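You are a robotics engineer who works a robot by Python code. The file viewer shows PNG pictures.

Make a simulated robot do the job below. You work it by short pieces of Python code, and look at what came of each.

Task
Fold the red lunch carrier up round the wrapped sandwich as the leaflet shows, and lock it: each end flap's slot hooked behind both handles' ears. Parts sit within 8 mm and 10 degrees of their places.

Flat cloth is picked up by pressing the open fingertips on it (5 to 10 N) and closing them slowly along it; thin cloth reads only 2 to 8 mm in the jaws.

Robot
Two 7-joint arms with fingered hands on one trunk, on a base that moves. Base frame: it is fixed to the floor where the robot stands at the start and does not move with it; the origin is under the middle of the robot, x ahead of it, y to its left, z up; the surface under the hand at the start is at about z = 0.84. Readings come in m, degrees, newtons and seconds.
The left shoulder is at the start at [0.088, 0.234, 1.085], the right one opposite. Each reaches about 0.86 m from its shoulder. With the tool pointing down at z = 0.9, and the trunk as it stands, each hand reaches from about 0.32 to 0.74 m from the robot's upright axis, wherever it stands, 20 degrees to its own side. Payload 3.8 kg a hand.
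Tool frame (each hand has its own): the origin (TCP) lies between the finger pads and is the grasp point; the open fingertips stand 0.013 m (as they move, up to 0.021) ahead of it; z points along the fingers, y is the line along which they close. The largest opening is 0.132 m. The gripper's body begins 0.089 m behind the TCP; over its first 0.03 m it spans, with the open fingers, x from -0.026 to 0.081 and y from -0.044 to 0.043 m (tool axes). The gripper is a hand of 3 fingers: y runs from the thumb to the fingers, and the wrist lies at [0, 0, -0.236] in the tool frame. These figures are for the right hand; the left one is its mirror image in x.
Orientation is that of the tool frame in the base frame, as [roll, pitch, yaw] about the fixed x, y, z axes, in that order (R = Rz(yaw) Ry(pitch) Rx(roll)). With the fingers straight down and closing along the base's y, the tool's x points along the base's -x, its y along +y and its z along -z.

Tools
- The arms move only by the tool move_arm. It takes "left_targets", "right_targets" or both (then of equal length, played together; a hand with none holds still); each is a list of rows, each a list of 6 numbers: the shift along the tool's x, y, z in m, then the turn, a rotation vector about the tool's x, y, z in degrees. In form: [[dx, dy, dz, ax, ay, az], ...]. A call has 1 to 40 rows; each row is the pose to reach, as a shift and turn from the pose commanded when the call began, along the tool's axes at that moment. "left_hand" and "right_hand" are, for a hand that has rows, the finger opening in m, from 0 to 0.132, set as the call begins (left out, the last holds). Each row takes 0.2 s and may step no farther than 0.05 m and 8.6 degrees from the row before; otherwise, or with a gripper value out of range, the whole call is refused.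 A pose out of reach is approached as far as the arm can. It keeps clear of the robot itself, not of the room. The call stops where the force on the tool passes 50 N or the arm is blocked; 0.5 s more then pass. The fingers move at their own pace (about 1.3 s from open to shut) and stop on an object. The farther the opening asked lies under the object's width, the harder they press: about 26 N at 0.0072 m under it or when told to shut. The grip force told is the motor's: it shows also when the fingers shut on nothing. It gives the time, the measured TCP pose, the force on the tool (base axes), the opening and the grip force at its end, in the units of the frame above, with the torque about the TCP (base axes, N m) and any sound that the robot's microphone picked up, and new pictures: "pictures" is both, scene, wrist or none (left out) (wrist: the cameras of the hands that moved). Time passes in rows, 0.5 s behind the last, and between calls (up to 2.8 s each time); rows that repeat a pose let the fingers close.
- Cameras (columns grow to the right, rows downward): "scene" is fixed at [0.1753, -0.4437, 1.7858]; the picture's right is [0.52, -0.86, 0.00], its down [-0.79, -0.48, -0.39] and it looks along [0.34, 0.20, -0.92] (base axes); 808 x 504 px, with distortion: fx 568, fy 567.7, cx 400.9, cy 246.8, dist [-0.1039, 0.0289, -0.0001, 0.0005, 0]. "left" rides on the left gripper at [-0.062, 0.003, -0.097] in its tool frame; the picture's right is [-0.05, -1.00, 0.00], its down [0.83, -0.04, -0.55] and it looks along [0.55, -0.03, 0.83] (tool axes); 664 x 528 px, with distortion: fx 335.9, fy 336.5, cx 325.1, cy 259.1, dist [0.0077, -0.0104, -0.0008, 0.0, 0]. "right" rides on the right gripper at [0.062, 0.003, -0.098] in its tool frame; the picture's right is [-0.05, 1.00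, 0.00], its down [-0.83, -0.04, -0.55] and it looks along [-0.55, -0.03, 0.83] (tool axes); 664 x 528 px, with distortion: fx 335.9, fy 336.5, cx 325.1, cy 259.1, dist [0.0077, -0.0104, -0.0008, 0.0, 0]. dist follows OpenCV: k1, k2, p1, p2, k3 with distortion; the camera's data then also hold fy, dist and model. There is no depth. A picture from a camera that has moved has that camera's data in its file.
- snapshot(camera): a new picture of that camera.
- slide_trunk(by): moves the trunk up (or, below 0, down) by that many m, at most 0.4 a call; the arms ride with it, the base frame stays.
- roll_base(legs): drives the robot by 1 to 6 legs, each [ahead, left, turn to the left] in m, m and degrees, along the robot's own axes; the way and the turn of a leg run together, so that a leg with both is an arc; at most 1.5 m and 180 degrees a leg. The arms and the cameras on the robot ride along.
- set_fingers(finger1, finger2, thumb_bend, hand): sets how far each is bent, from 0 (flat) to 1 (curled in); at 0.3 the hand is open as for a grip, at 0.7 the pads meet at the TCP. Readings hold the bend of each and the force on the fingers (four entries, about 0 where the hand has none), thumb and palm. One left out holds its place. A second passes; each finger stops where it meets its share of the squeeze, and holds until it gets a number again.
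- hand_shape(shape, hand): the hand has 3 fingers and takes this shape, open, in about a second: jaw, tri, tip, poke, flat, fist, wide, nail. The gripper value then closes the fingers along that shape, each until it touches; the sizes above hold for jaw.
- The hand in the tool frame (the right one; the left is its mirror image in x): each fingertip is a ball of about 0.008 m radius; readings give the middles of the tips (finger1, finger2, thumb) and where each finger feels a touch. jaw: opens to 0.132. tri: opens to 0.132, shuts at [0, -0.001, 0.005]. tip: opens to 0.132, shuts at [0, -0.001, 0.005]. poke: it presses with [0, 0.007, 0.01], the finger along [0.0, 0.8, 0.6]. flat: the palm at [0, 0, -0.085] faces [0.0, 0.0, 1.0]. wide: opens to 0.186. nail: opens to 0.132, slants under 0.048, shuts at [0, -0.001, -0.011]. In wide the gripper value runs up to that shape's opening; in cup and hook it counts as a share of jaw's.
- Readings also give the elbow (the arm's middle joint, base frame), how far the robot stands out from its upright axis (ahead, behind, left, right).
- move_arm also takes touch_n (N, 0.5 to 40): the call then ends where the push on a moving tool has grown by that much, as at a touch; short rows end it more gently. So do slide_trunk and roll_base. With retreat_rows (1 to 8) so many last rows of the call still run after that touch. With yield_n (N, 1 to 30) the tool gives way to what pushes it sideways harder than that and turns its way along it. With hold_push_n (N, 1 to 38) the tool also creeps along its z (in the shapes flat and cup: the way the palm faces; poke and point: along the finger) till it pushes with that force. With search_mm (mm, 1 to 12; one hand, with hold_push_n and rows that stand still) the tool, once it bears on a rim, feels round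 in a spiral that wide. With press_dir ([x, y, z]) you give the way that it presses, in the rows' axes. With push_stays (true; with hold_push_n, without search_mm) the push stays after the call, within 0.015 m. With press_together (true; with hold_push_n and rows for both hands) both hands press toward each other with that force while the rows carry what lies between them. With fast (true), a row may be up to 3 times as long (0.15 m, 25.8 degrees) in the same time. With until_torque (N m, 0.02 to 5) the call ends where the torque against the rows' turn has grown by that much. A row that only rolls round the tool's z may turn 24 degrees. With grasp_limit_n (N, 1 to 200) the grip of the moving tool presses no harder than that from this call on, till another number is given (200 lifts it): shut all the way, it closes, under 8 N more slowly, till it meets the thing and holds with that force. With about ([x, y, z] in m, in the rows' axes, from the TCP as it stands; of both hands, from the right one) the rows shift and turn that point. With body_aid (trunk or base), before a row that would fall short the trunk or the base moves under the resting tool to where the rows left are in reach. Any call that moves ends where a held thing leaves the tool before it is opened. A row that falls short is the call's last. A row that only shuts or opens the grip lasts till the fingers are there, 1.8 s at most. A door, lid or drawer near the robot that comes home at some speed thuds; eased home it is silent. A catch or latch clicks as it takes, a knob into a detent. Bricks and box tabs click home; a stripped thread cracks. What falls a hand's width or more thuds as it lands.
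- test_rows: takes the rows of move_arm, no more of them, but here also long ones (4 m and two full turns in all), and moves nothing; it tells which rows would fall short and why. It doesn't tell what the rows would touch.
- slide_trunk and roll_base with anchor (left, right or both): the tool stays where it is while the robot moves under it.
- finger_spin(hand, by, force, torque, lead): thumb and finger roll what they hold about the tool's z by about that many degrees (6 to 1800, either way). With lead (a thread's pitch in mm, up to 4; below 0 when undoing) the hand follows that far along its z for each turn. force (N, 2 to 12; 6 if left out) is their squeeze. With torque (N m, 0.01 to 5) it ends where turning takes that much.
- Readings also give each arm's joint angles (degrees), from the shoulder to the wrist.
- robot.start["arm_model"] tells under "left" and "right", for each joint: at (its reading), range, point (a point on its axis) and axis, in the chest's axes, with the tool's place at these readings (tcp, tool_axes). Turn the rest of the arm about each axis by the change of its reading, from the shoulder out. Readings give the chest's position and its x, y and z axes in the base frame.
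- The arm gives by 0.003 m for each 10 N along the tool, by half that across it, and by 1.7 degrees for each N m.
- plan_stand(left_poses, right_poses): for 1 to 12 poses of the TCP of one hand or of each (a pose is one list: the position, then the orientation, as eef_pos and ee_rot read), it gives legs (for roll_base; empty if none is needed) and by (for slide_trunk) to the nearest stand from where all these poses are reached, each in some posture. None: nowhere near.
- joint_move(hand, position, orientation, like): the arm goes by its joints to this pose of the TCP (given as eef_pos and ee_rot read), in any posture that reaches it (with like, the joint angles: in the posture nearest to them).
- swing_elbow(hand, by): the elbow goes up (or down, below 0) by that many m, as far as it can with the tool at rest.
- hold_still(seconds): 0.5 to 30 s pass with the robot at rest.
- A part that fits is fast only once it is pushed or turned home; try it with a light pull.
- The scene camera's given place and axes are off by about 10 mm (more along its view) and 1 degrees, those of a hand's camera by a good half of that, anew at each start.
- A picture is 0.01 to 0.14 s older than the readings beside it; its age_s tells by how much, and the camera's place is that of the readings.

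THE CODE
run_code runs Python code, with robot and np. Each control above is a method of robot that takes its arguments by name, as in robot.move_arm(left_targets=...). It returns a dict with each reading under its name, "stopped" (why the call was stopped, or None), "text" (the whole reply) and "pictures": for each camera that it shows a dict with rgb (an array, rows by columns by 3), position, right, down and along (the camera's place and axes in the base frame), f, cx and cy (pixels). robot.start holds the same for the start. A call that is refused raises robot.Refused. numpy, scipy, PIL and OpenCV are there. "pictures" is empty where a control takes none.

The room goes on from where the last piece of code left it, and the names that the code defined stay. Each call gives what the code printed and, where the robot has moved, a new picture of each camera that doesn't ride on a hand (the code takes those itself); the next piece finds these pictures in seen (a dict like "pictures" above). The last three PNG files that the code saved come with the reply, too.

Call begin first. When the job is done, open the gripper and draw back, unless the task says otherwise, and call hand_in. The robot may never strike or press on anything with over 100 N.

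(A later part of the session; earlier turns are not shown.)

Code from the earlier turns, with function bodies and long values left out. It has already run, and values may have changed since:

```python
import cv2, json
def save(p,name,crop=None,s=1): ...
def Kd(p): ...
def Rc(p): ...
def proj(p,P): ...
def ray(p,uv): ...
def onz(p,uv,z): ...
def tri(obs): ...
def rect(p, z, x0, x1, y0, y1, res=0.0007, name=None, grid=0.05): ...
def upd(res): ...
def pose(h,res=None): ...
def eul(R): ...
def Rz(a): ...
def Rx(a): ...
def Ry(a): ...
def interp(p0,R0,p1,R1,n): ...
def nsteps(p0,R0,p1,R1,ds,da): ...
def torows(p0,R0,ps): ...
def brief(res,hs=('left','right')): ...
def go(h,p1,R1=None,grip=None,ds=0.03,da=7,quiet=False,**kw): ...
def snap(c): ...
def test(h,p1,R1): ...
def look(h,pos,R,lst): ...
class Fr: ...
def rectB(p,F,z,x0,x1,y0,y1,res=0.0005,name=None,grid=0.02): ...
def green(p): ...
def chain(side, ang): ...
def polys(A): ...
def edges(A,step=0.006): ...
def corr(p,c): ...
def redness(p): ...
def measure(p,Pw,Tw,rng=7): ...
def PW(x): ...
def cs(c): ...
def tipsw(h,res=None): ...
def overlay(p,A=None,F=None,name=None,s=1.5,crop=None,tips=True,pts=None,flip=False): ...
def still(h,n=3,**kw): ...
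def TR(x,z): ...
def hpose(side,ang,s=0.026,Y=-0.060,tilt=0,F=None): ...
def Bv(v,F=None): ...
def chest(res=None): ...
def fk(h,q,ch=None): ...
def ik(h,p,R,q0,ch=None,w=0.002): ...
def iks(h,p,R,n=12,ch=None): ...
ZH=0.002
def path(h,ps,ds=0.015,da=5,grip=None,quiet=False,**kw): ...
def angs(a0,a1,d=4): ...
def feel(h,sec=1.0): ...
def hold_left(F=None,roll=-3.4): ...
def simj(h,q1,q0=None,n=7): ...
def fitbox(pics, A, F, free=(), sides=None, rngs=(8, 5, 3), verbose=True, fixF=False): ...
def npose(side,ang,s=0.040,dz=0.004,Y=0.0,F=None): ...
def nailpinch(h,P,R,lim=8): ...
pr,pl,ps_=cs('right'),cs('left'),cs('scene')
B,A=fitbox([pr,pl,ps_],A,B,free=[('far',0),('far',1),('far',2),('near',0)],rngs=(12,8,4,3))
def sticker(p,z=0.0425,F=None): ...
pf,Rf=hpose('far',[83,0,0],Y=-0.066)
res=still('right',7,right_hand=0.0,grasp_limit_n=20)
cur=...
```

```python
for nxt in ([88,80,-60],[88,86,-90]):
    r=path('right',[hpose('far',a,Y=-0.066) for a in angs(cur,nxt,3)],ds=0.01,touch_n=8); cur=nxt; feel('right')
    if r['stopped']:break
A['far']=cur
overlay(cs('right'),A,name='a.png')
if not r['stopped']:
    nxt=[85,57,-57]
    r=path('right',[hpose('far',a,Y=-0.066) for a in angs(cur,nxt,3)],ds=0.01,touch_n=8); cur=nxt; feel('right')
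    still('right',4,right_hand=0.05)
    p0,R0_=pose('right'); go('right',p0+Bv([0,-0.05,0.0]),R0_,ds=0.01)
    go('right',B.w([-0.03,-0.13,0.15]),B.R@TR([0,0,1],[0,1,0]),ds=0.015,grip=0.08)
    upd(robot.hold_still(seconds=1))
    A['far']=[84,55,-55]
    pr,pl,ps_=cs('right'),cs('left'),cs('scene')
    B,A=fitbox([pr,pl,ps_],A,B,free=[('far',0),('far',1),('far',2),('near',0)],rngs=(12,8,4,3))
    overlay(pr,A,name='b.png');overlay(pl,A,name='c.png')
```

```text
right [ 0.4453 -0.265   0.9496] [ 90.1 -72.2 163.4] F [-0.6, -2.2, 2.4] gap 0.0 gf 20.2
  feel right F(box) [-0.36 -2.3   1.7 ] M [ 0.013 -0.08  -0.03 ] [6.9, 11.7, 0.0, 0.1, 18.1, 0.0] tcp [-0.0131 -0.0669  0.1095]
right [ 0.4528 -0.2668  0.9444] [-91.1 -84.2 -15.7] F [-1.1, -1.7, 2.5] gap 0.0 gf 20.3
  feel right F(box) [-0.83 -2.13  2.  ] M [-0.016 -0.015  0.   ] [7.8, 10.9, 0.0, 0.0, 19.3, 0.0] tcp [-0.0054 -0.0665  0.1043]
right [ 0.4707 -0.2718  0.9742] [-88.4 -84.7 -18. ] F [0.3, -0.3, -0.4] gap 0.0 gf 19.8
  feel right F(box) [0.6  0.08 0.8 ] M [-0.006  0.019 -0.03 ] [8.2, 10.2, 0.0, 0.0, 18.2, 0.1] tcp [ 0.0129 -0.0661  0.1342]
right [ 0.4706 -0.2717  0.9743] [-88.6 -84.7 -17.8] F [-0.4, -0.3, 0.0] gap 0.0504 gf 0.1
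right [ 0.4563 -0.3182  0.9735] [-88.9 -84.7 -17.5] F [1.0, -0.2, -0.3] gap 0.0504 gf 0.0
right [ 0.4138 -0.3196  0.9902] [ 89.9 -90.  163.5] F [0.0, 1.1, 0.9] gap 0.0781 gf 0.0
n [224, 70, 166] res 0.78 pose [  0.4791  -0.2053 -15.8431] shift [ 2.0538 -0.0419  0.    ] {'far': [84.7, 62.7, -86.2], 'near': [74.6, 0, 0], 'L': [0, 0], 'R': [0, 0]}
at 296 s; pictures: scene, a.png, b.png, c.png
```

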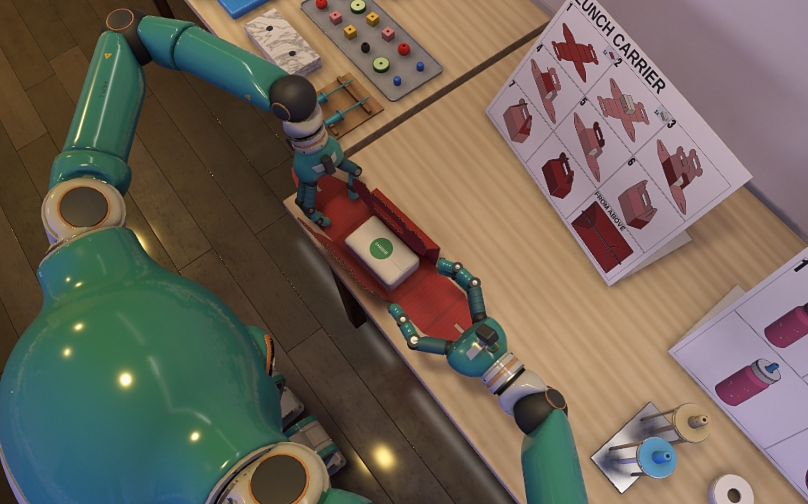

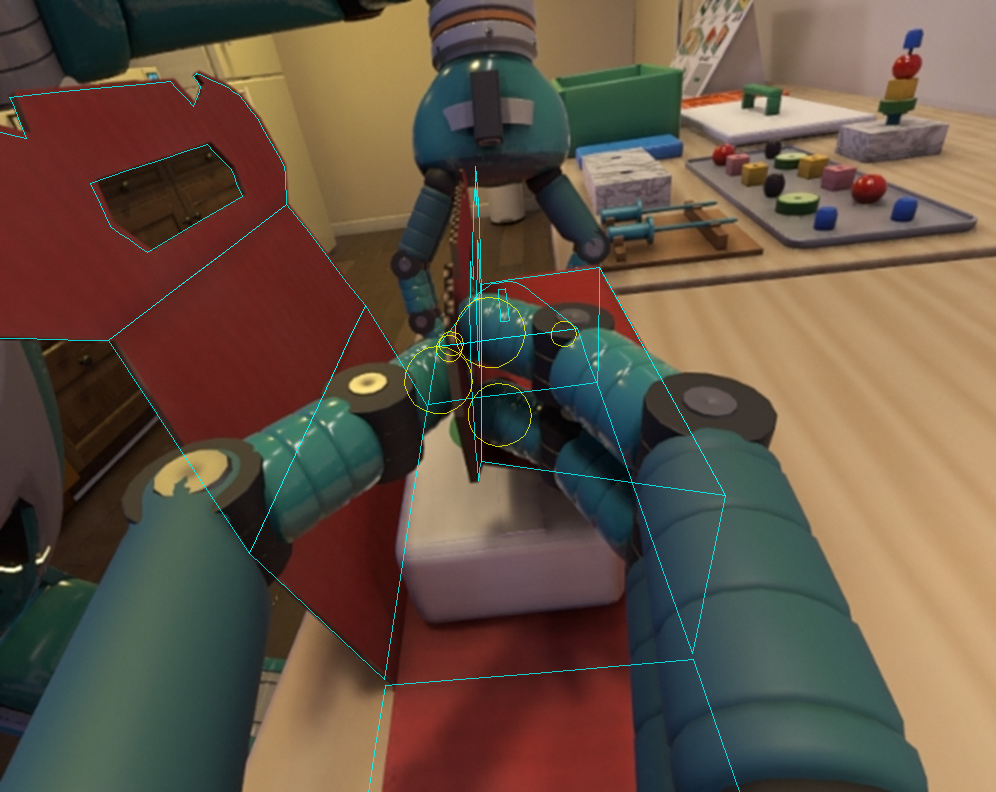

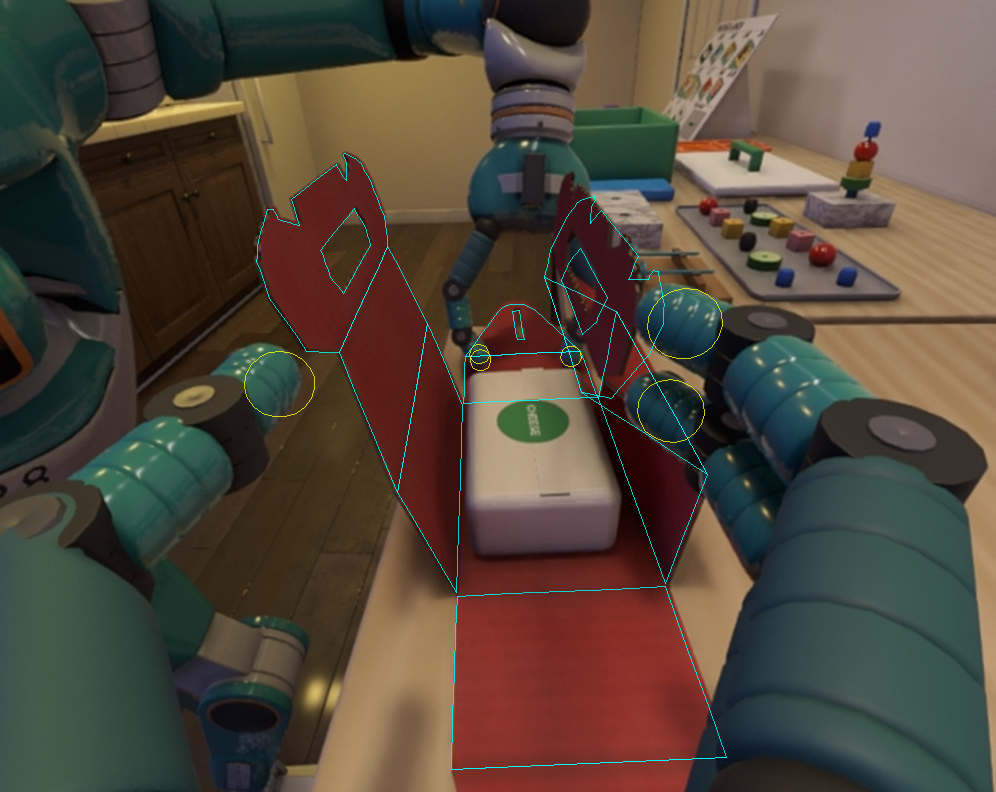

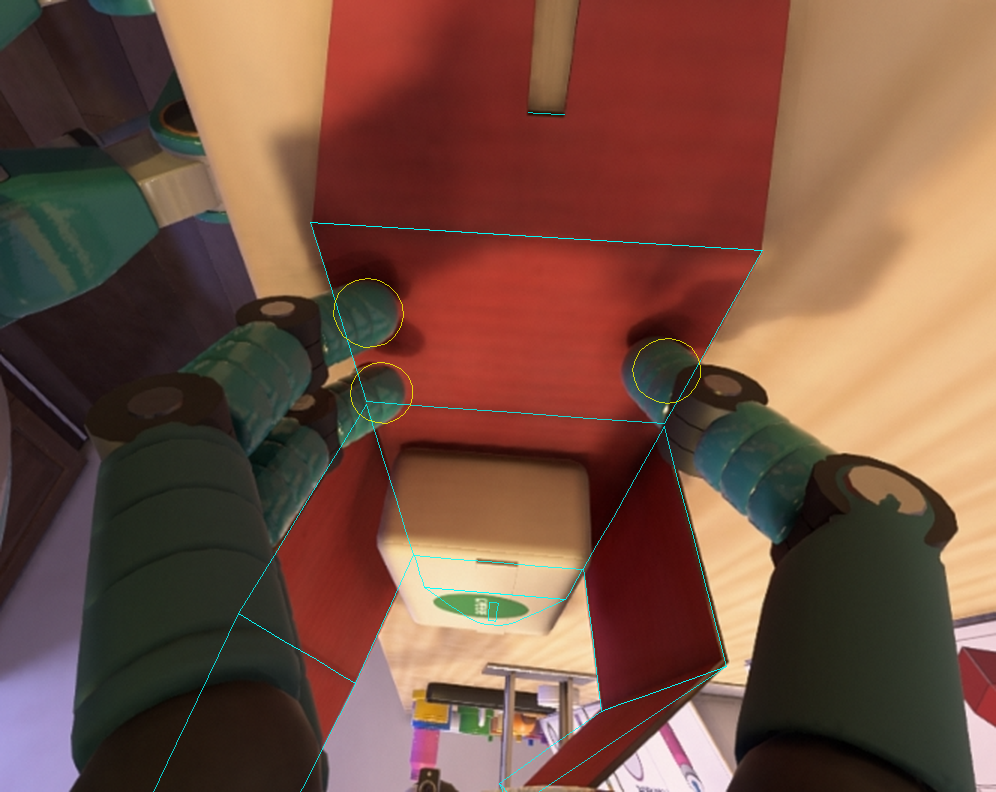

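```python
from scipy.optimize import minimize
BASEP=np.array([[-.05,-.08,ZH],[.05,-.08,ZH],[.05,.08,ZH],[-.05,.08,ZH]])
def render(p,A,F,sc=1.0):
    H,W=p['rgb'].shape[:2]; H=int(H*sc);W=int(W*sc); tot=np.zeros((H,W),np.uint8); K,d=Kd(p); Rm=Rc(p); o=np.array(p['position'])
    def pp(P):
        Q=F.w(P); Q=np.concatenate([np.linspace(Q[i],Q[(i+1)%len(Q)],3,endpoint=False) for i in range(len(Q))])
        X=(Q-o)@Rm.T; z=np.maximum(X[:,2],0.01); x=X[:,0]/z;y=X[:,1]/z; r2=np.minimum(x*x+y*y,2.0); rad=1+d[0]*r2+d[1]*r2*r2
        uv=np.c_[K[0,0]*x*rad+K[0,2],K[1,1]*y*rad+K[1,2]]; return np.clip(((uv+.5)*sc-.5)*16,-1e5,1e5).astype(np.int32)
    cv2.fillPoly(tot,[pp(BASEP)],255,cv2.LINE_AA,4)
    PS=polys(A); i=0
    while i<len(PS):
        side,k,P=PS[i]; n=4 if side in('far','near') else 3
        if k==n-2:
            m=np.zeros_like(tot); cv2.fillPoly(m,[pp(P)],255,cv2.LINE_AA,4); cv2.fillPoly(m,[pp(PS[i+1][2])],0,cv2.LINE_AA,4); tot=np.maximum(tot,m); i+=2
        else: cv2.fillPoly(tot,[pp(P)],255,cv2.LINE_AA,4); i+=1
    return tot.astype(np.float32)/255
def masks(p):
    a=redness(p); r=(a[...,0]-a[...,1])/(a.sum(2)+12); red=(r>0.22)
    teal=(a[...,1]>a[...,0]*1.0)|(a[...,2]>a[...,0]*1.15)
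    w=np.where(red,1.0,np.where(teal,0.0,0.5)); return red.astype(np.float32),w.astype(np.float32)
def silfit(pics,A,F,free,fitF=True,step=6,maxfev=500):
    A={k:list(v) for k,v in A.items()}; Ms=[masks(p) for p in pics]
    x0=np.r_[0,0,0,[A[s][i] for s,i in free]].astype(float)
    # sandwich box hides red: ignore its pixels
    SB=np.array([[x,y,z] for x in(-.046,.042) for y in(-.062,.062) for z in(.002,.047)])
    for p,(red,w) in zip(pics,Ms):
        uv=proj(p,F.w(SB))
        if (uv>-900).all():
            m=np.zeros(w.shape,np.uint8); cv2.fillConvexPoly(m,cv2.convexHull(uv.astype(np.int32)),1); w[(m>0)&(red<0.5)]=0
    def mk(x):
        AA={k:list(v) for k,v in A.items()}
        for (s,i),v in zip(free,x[3:]): AA[s][i]=float(v)
        return AA,(Fr(F.o[0]+x[0]*5e-4,F.o[1]+x[1]*5e-4,F.a+x[2]*.25) if fitF else F)
    def f(x):
        AA,FF=mk(x); return sum((abs(render(p,AA,FF)-red)*w).sum()*(3 if p['cam']=='scene' else 1) for p,(red,w) in zip(pics,Ms))+0.5*((x-x0)**2).sum()*0.2
    sim=np.r_[[x0],x0+np.eye(len(x0))*step]
    o=minimize(f,x0,method='Nelder-Mead',options=dict(initial_simplex=sim,maxfev=maxfev,xatol=.2,fatol=2,adaptive=True))
    AA,FF=mk(o.x); AA={k:[round(v,1) for v in vv] for k,vv in AA.items()}
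    print('cost %.0f->%.0f'%(f(x0),o.fun),FF.o[:2],round(FF.a,2),'shift',F.l(FF.o)*1e3,AA); return FF,AA
import time;t=time.time()
A['far']=[84,52,-55]
B2,A2=silfit([pr,pl,ps_],A,B,[('far',0),('far',1),('far',2),('near',0)]); print(time.time()-t)
overlay(pr,A2,B2,name='b.png',s=2.5,crop=(150,80,550,430));overlay(ps_,A2,B2,name='c.png',s=4,crop=(270,150,500,380))
```

```text
cost 34789->32954 [ 0.4793 -0.2058] -15.7 shift [ 0.3118 -0.4436  0.    ] {'far': [85.2, 54.4, -57.1], 'near': [74.6, 0, 0], 'L': [0, 0], 'R': [0, 0]}
9.134114503860474
at 296 s; pictures: b.png, c.png
```

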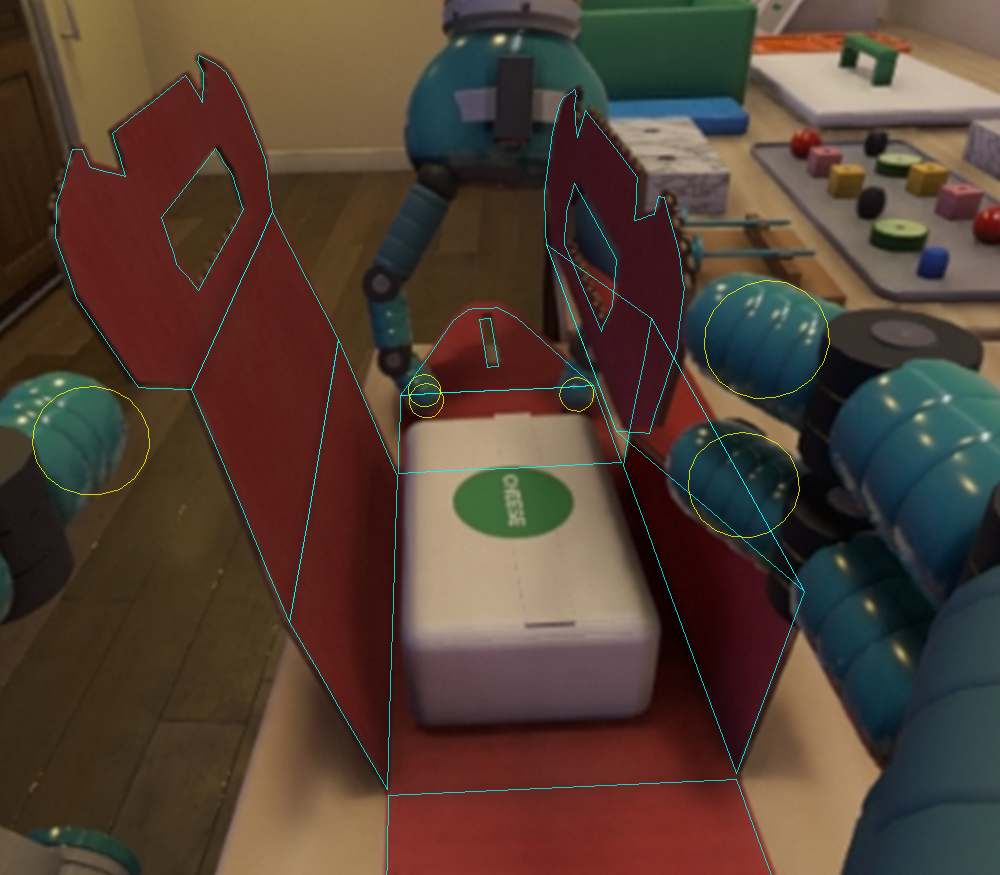

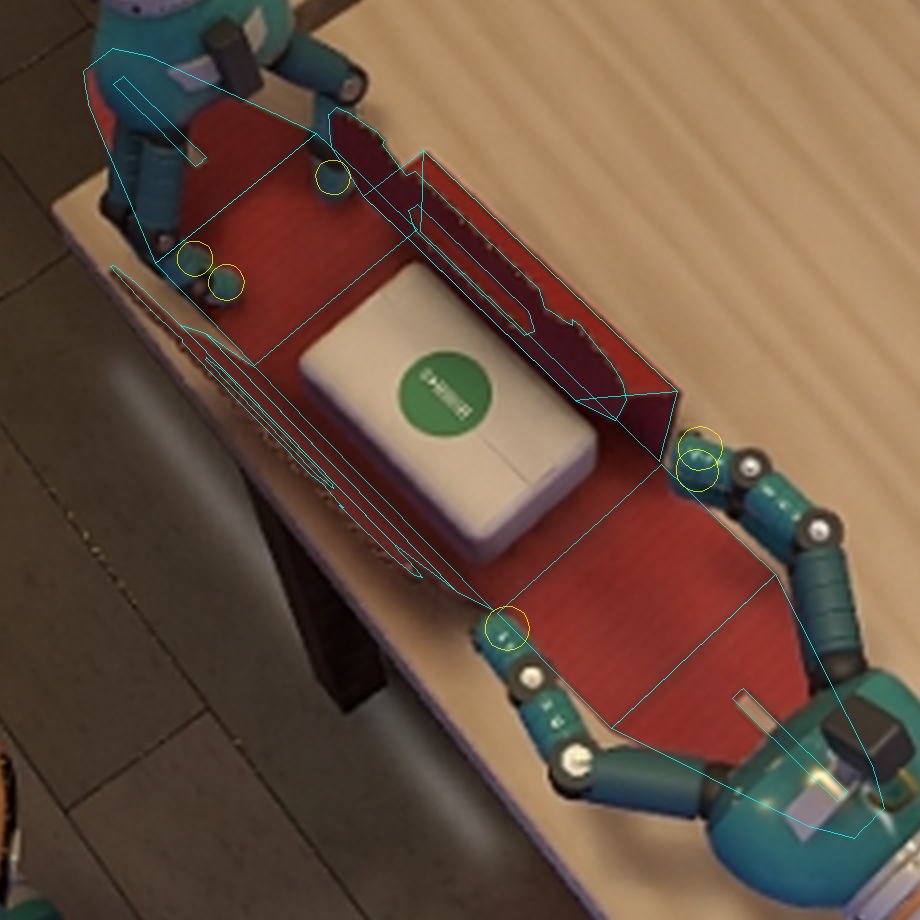

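```python
B,A=B2,A2
def hp(side,ang,s=0.026,Y=-0.066):
    p,R=hpose(side,ang,s,Y); pp,d,t=chain(side,ang)[2]; n=np.cross(d,t); return p-Bv(n)*0.001,R
pn,Rn=hp('near',[74.6,0,0])
go('right',pn+Bv([0,-0.05,0]),Rn,ds=0.015,grip=0.04)
go('right',pn,Rn,ds=0.01)
res=still('right',7,right_hand=0.0,grasp_limit_n=20); print(res['right_finger forces'],B.l(tipsw('right')))
cur=[74.6,0,0]
print(sticker(cs('left'),0.045))
for nxt in ([95,4,2],[104,4,2],[107,4,2]):
    r=path('right',[hp('near',a) for a in angs(cur,nxt,3)],ds=0.01,touch_n=8); cur=nxt; feel('right',0.5)
    pl=cs('left');print(sticker(pl,0.045))
    if r['stopped']:break
A['near']=cur
overlay(cs('right'),A,name='a.png');overlay(pl,A,name='b.png')
```

```text
right [ 0.3564 -0.2926  0.9907] [ 90.3 -74.8 163.8] F [-0.1, 0.2, -0.1] gap 0.0386 gf 0.0
right [ 0.3728 -0.2453  0.9928] [ 90.3 -74.9 163.9] F [-0.1, 0.4, 0.1] gap 0.0385 gf 0.1
right [ 0.3728 -0.245   0.9929] [ 90.4 -74.8 163.7] F [0.9, 2.8, -0.5] gap 0.0 gf 19.7
[9.2, 9.7, 0.1, 0.0, 18.9, 0.0] [[-0.0906 -0.0619  0.1659]
 [-0.084  -0.0623  0.1423]
 [-0.0998 -0.062   0.1511]]
(array([-7.75, -5.25]), array([39., 39.]))
right [ 0.4323 -0.2606  0.9959] [-87.9 -79.5 -17.4] F [0.4, -0.1, 6.3] gap 0.0 gf 19.9
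  feel right F(box) [ 0.69 -0.22  5.3 ] M [-0.008  0.029 -0.03 ] [9.9, 9.5, 0.0, 0.0, 20.1, 0.0] tcp [-0.0306 -0.0654  0.1559]
(array([-7.75, -5.25]), array([37., 39.]))
right [ 0.4558 -0.268   0.9902] [-90.1 -69.8 -15.7] F [0.5, 0.6, 4.6] gap 0.0 gf 20.4
  feel right F(box) [1.09 0.93 7.3 ] M [ 0.014  0.025 -0.03 ] [10.3, 8.4, 0.0, 0.0, 20.2, 0.0] tcp [-0.0058 -0.0662  0.1502]
(array([-7.  ,  4.25]), array([36. , 37.5]))
right [ 0.461  -0.2696  0.989 ] [-90.4 -66.9 -15.4] F [1.7, -0.7, 5.0] gap 0.0 gf 19.6
  feel right F(box) [ 0.49 -0.28  5.3 ] M [ 0.015  0.056 -0.03 ] [10.6, 8.5, 0.0, 0.0, 20.3, 0.0] tcp [-0.0004 -0.0664  0.149 ]
(array([-5.5 ,  4.25]), array([36. , 37.5]))
at 309 s; pictures: scene, a.png, b.png
```

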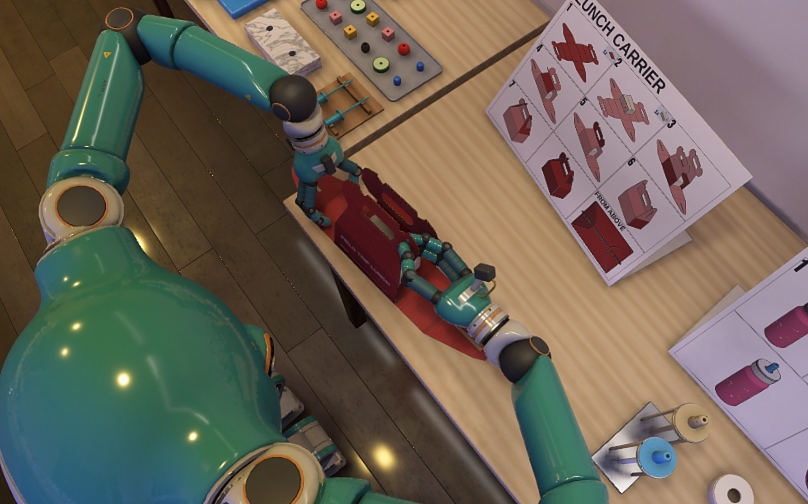

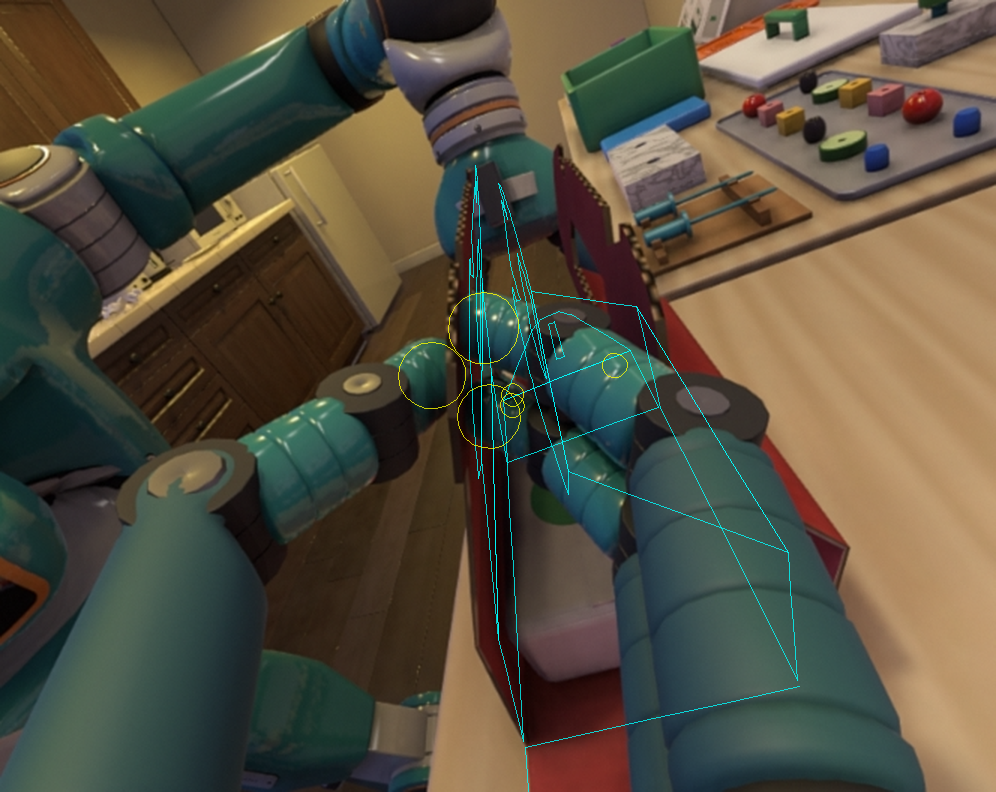

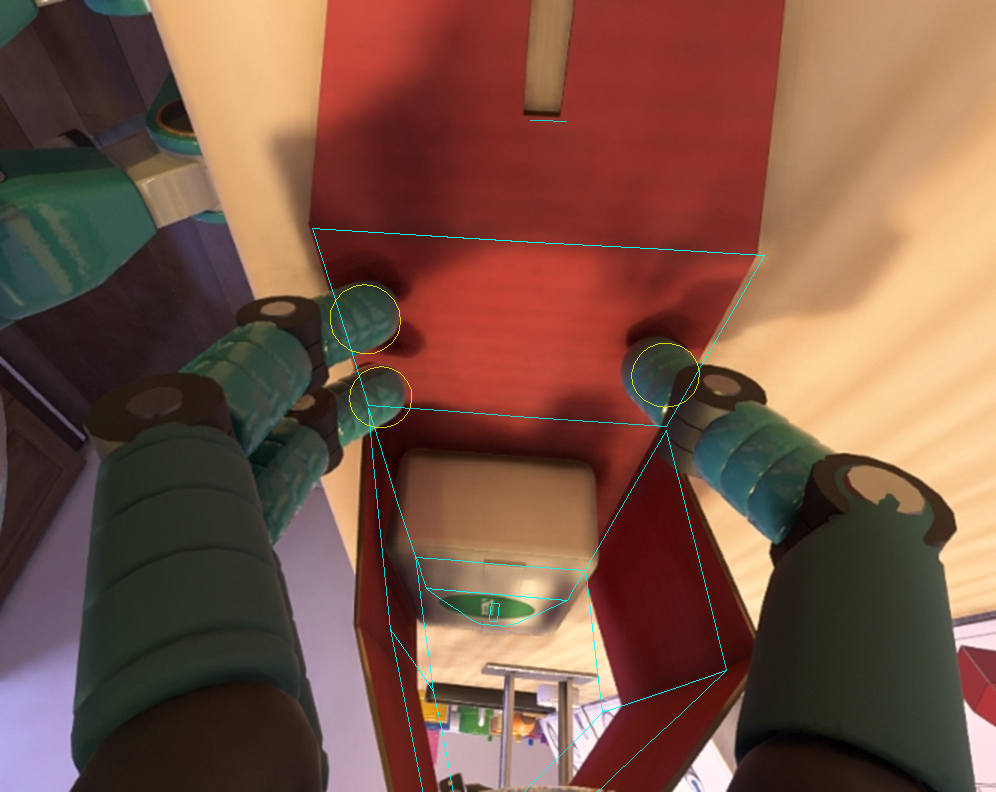

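```python
for nxt,s in (([109,0,2],0.0275),([110,0,2],0.0285),([111.5,0,2],0.029),([113,0,2],0.029)):
    r=path('right',[hp('near',nxt,s)],ds=0.002,touch_n=10); cur=nxt; feel('right',0.5)
    pl=cs('left');sx=sticker(pl,0.045);print(sx)
    if r['stopped'] or sx[0][0]>-1.8:break
A['near']=cur
overlay(pl,A,name='b.png')
```

```text
right [ 0.4617 -0.2692  0.9896] [-90.1 -69.  -15.5] F [-0.1, 0.0, 2.3] gap 0.0 gf 20.1
  feel right F(box) [-0.1  -0.03  3.4 ] M [ 0.022  0.069 -0.01 ] [10.4, 8.6, 0.1, 0.0, 20.2, 0.0] tcp [ 0.0002 -0.0658  0.1496]
(array([-4.,  4.]), array([35.5, 37.5]))
right [ 0.4654 -0.2704  0.9892] [-90.3 -68.1 -15.4] F [-0.6, 0.9, -0.1] gap 0.0 gf 20.4
  feel right F(box) [-1.27  1.2  -0.6 ] M [-0.022  0.004 -0.01 ] [9.6, 9.3, 0.1, 0.0, 19.6, 0.0] tcp [ 0.0042 -0.066   0.1493]
(array([-1. ,  3.5]), array([35.5, 37.5]))
at 311 s; pictures: scene, b.png
```

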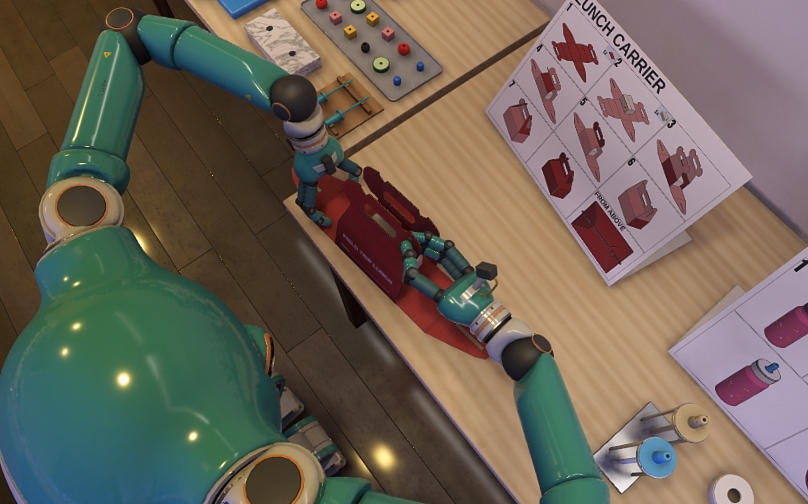

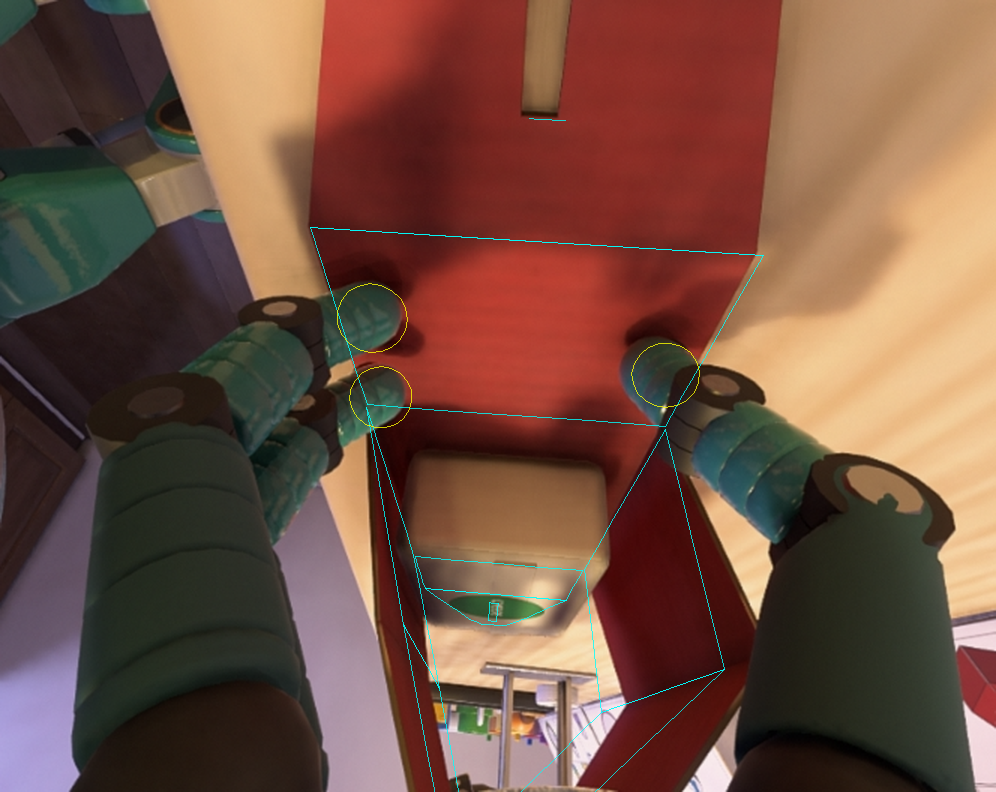

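```python
cur=[107,7,-2]
for nxt in ([90,18,22],[82,38,14],[78,56,0]):
    r=path('right',[hp('near',a,0.027) for a in angs(cur,nxt,3)],ds=0.01,touch_n=8); cur=nxt; feel('right',0.5)
    if r['stopped']:break
A['near']=cur
overlay(cs('right'),A,name='a.png');overlay(cs('left'),A,name='b.png')
```

```text
right [ 0.4473 -0.2664  0.9899] [-89.9 -49.9 -15.8] F [1.1, -0.4, 2.2] gap 0.0 gf 20.1
  feel right F(box) [0.83 0.75 3.3 ] M [-0.047 -0.055  0.   ] [8.2, 10.9, 0.0, 0.0, 20.1, 0.0] tcp [-0.0144 -0.067   0.1499]
right [ 0.4501 -0.2651  0.983 ] [-89.6 -46.  -15.9] F [0.3, -2.5, 4.3] gap 0.0 gf 19.2
  feel right F(box) [ 0.25 -2.01  5.4 ] M [-0.014  0.048 -0.02 ] [10.0, 9.5, 0.1, 0.0, 22.1, 0.0] tcp [-0.0123 -0.0649  0.1428]
right [ 0.4547 -0.2681  0.9732] [-89.6 -46.1 -15.9] F [0.2, -0.6, 4.4] gap 0.0 gf 19.6
  feel right F(box) [ 0.45 -1.22  3.6 ] M [0.003 0.063 0.01 ] [10.7, 8.7, 0.0, 0.0, 21.4, 0.0] tcp [-0.0069 -0.0667  0.1331]
at 318 s; pictures: scene, a.png, b.png
```

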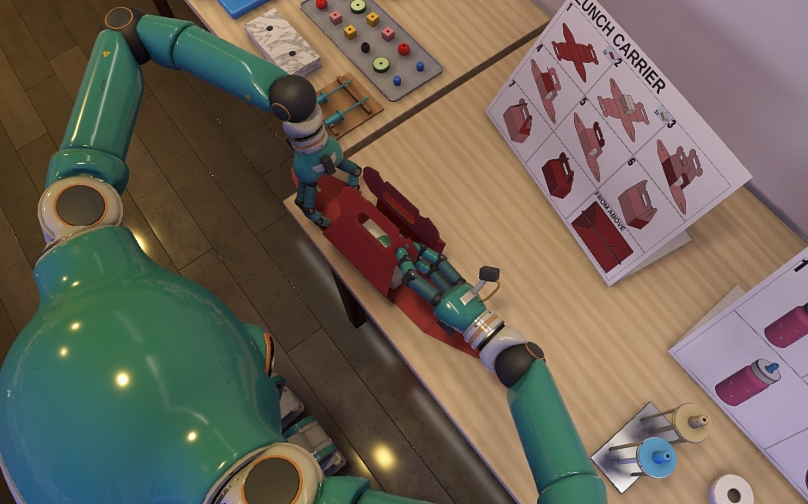

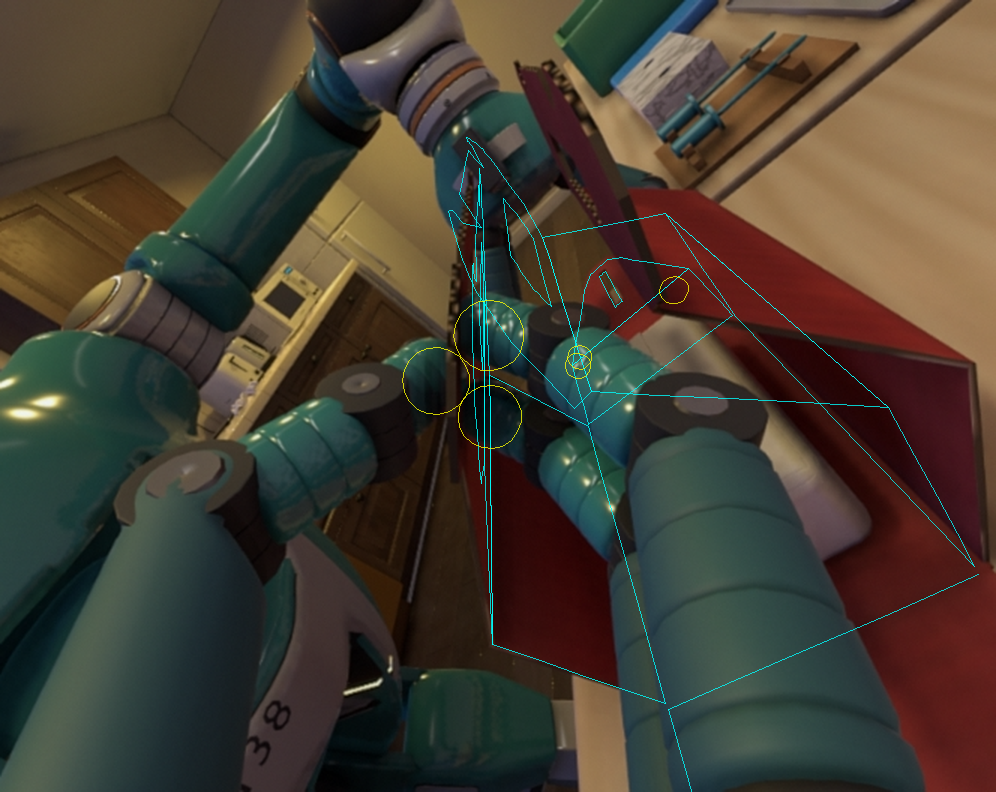

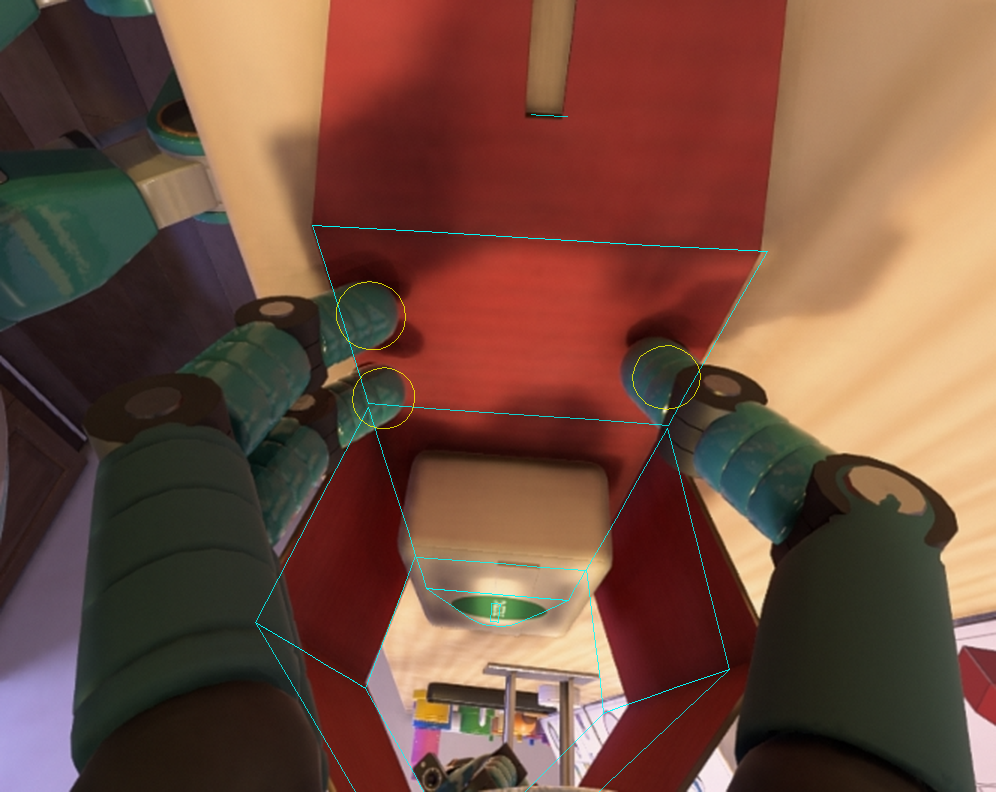

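```python
for nxt in ([72,70,-28],[71,80,-60],[71,86,-89]):
    r=path('right',[hp('near',a,0.027) for a in angs(cur,nxt,3)],ds=0.01,touch_n=8); cur=nxt; feel('right',0.5)
    if r['stopped']:break
A['near']=cur
overlay(cs('right'),A,name='a.png')
if not r['stopped']:
    nxt=[76,56,-57]
    r=path('right',[hp('near',a,0.027) for a in angs(cur,nxt,3)],ds=0.01,touch_n=8); cur=nxt; feel('right',0.5)
    still('right',4,right_hand=0.025)
    p0,R0_=pose('right'); go('right',p0+Bv([0,-0.05,0.0]),R0_,ds=0.01)
    go('right',B.w([-0.005,-0.13,0.15]),B.R@TR([0,0,1],[0,1,0]),ds=0.015,grip=0.12)
    upd(robot.hold_still(seconds=1))
    A['near']=[76,55,-56]
    pr,pl,ps_=cs('right'),cs('left'),cs('scene')
    FREE6=[(s,i) for s in('far','near') for i in range(3)]
    B,A=silfit([pr,pl,ps_],A,B,FREE6,maxfev=900)
    overlay(pr,A,name='b.png',s=2.5,crop=(130,60,530,430));overlay(ps_,A,name='c.png',s=4,crop=(270,150,500,380))
```

```text
right [ 0.4479 -0.2647  0.9696] [-90.9 -65.5 -15.1] F [-0.4, -2.4, 3.0] gap 0.0 gf 20.2
  feel right F(box) [-0.29 -2.68  3.8 ] M [0.025 0.132 0.   ] [12.6, 7.6, 0.0, 0.1, 21.8, 0.1] tcp [-0.0141 -0.0651  0.1296]
right [ 0.4416 -0.2625  0.9628] [-94.3 -89.1 -11.3] F [0.3, -0.5, 4.0] gap 0.0 gf 19.7
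  feel right F(box) [ 0.17 -0.99  3.3 ] M [ 0.042  0.074 -0.02 ] [12.4, 7.6, 0.0, 0.0, 20.5, 0.1] tcp [-0.0209 -0.0648  0.1228]
right [ 0.4342 -0.2611  0.9576] [ 89.6 -67.9 164.8] F [-0.1, 1.5, 2.4] gap 0.0 gf 20.2
  feel right F(box) [0.64 2.15 2.8 ] M [0.008 0.044 0.   ] [10.7, 7.9, 0.0, 0.0, 17.9, 0.1] tcp [-0.0284 -0.0654  0.1174]
right [ 0.4258 -0.2598  0.9779] [ 90.3 -74.7 164.1] F [0.1, 1.4, -1.5] gap 0.0 gf 19.7
  feel right F(box) [ 0.3   1.54 -0.1 ] M [-0.034  0.011 -0.05 ] [9.9, 8.6, 0.0, 0.0, 18.4, 0.0] tcp [-0.0369 -0.0666  0.1379]
right [ 0.4252 -0.2614  0.9783] [ 90.2 -74.7 164.2] F [-0.7, -0.8, -0.2] gap 0.0247 gf 0.1
right [ 0.4118 -0.3096  0.9796] [ 90.2 -74.6 164.2] F [0.1, 0.0, -0.4] gap 0.0247 gf 0.0
right [ 0.4392 -0.3308  0.9883] [-58.6 -89.7 -47.4] F [-0.4, 0.7, -0.2] gap 0.111 gf 0.0
cost 50391->30145 [ 0.4802 -0.2068] -14.96 shift [ 1.1205 -0.7732  0.    ] {'far': [75.3, 53.5, -55.9], 'near': [69.8, 63.0, -51.7], 'L': [0, 0], 'R': [0, 0]}
at 336 s; pictures: scene, a.png, b.png, c.png
```

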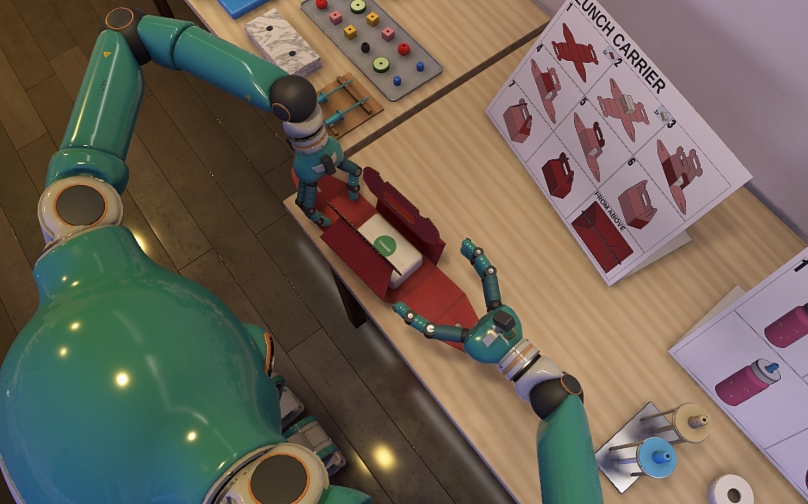

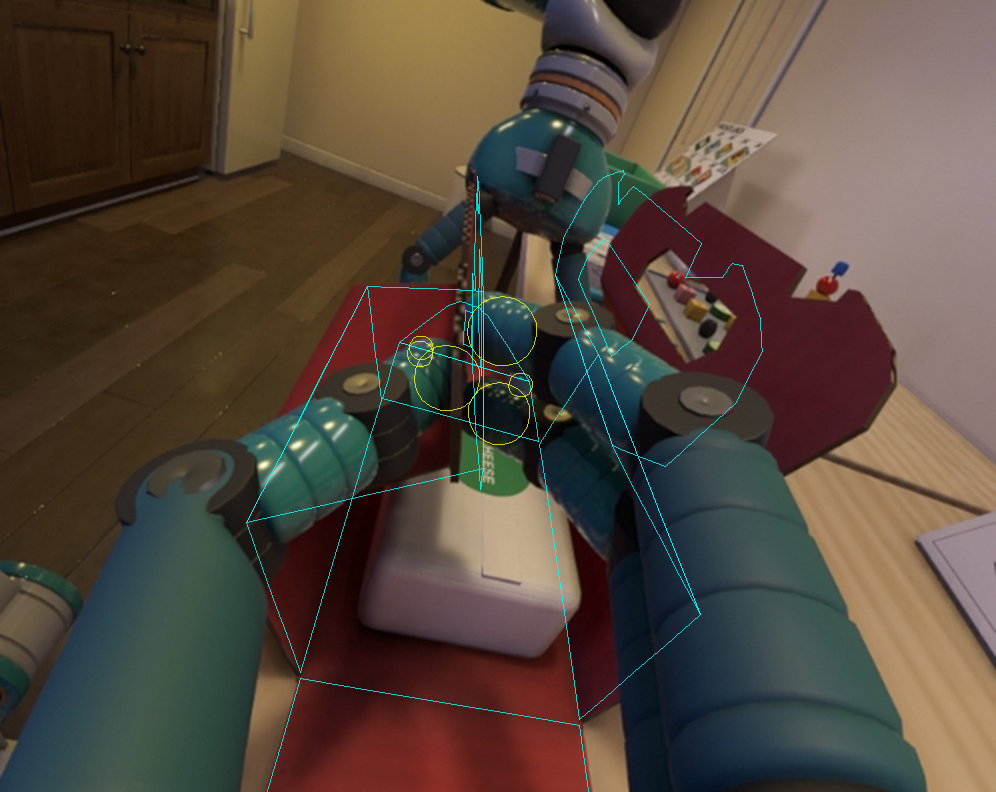

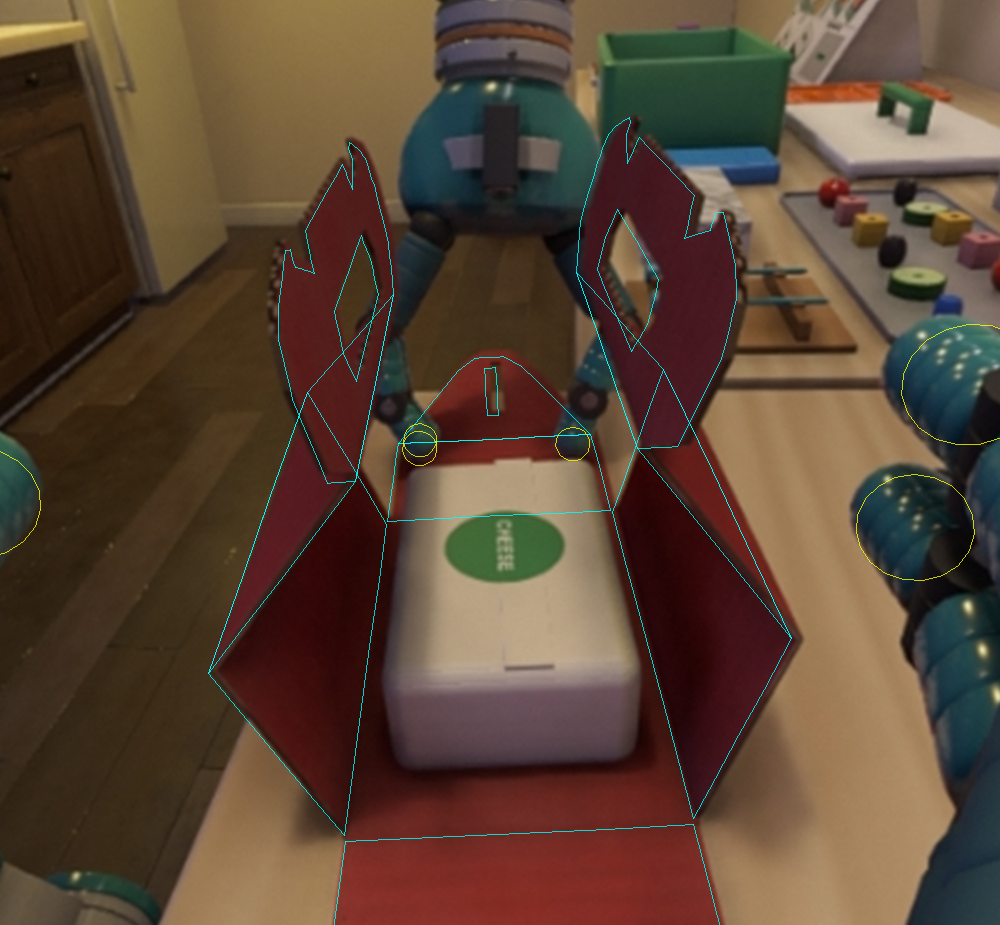

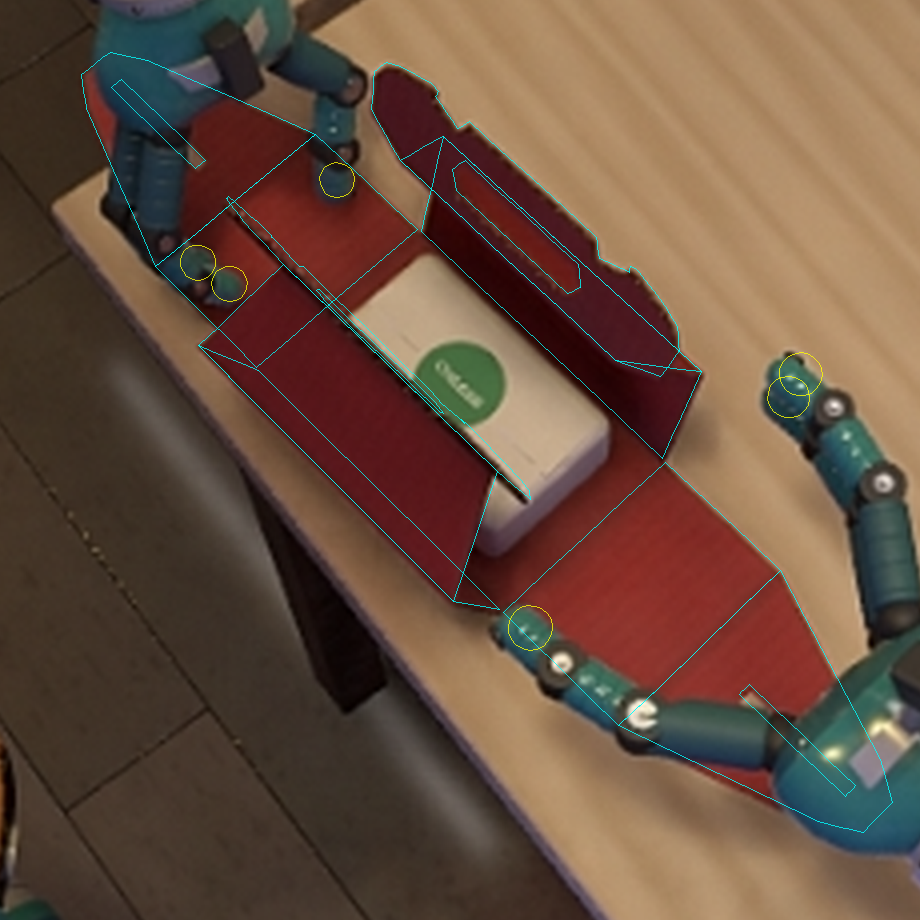

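```python
print(sticker(pr,0.045),sticker(pl,0.045))
Rs=B.R@TR([0,0,1],[0,1,0])
go('right',B.w([0.0,-0.066,0.134]),Rs,ds=0.012)
still('right',4,right_hand=0.06,grasp_limit_n=7)
still('right',4,right_hand=0.03)
res=still('right',8,right_hand=0.0); print(res['right_finger forces'],B.l(tipsw('right'))); feel('right')
A['near']=[88.5,58,-56.5];A['far']=[88.5,58,-56.5]
pr,pl,ps_=cs('right'),cs('left'),cs('scene')
B,A=silfit([pr,pl,ps_],A,B,FREE6,maxfev=700,step=3)
overlay(pr,A,name='a.png');overlay(pl,A,name='b.png');overlay(ps_,A,name='c.png',s=4,crop=(270,150,500,380))
```

```text
(array([ 0.5 , -0.25]), array([39. , 39.5])) (array([-1.5 , -2.25]), array([39. , 38.5]))
right [ 0.4632 -0.2676  0.9749] [-159.9  -89.5   55.5] F [0.8, -0.2, -0.6] gap 0.1193 gf 0.1
right [ 0.4628 -0.2679  0.9754] [-149.2  -89.6   44.5] F [-0.1, 0.0, -0.3] gap 0.06 gf 0.0
right [ 0.4629 -0.2679  0.9754] [-148.4  -89.6   43.9] F [0.6, -0.3, 0.6] gap 0.0272 gf 0.5
right [ 0.463  -0.2674  0.9753] [-146.3  -89.5   41.8] F [-0.2, 0.7, 0.0] gap 0.0021 gf 6.8
[3.2, 2.2, 0.0, 0.0, 5.3, 0.1] [[ 0.0076 -0.0574  0.1474]
 [ 0.0077 -0.0583  0.122 ]
 [-0.0103 -0.0591  0.1354]]
  feel right F(box) [-0.31  1.16 -0.1 ] M [0.028 0.049 0.01 ] [3.2, 2.2, 0.1, 0.1, 5.3, 0.0] tcp [-0.0009 -0.0629  0.1352]
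cost 34047->30260 [ 0.4799 -0.2057] -15.05 shift [-0.6013  1.0613  0.    ] {'far': [93.4, 52.6, -63.0], 'near': [89.1, 59.0, -53.7], 'L': [0, 0], 'R': [0, 0]}
at 345 s; pictures: scene, a.png, b.png, c.png
```

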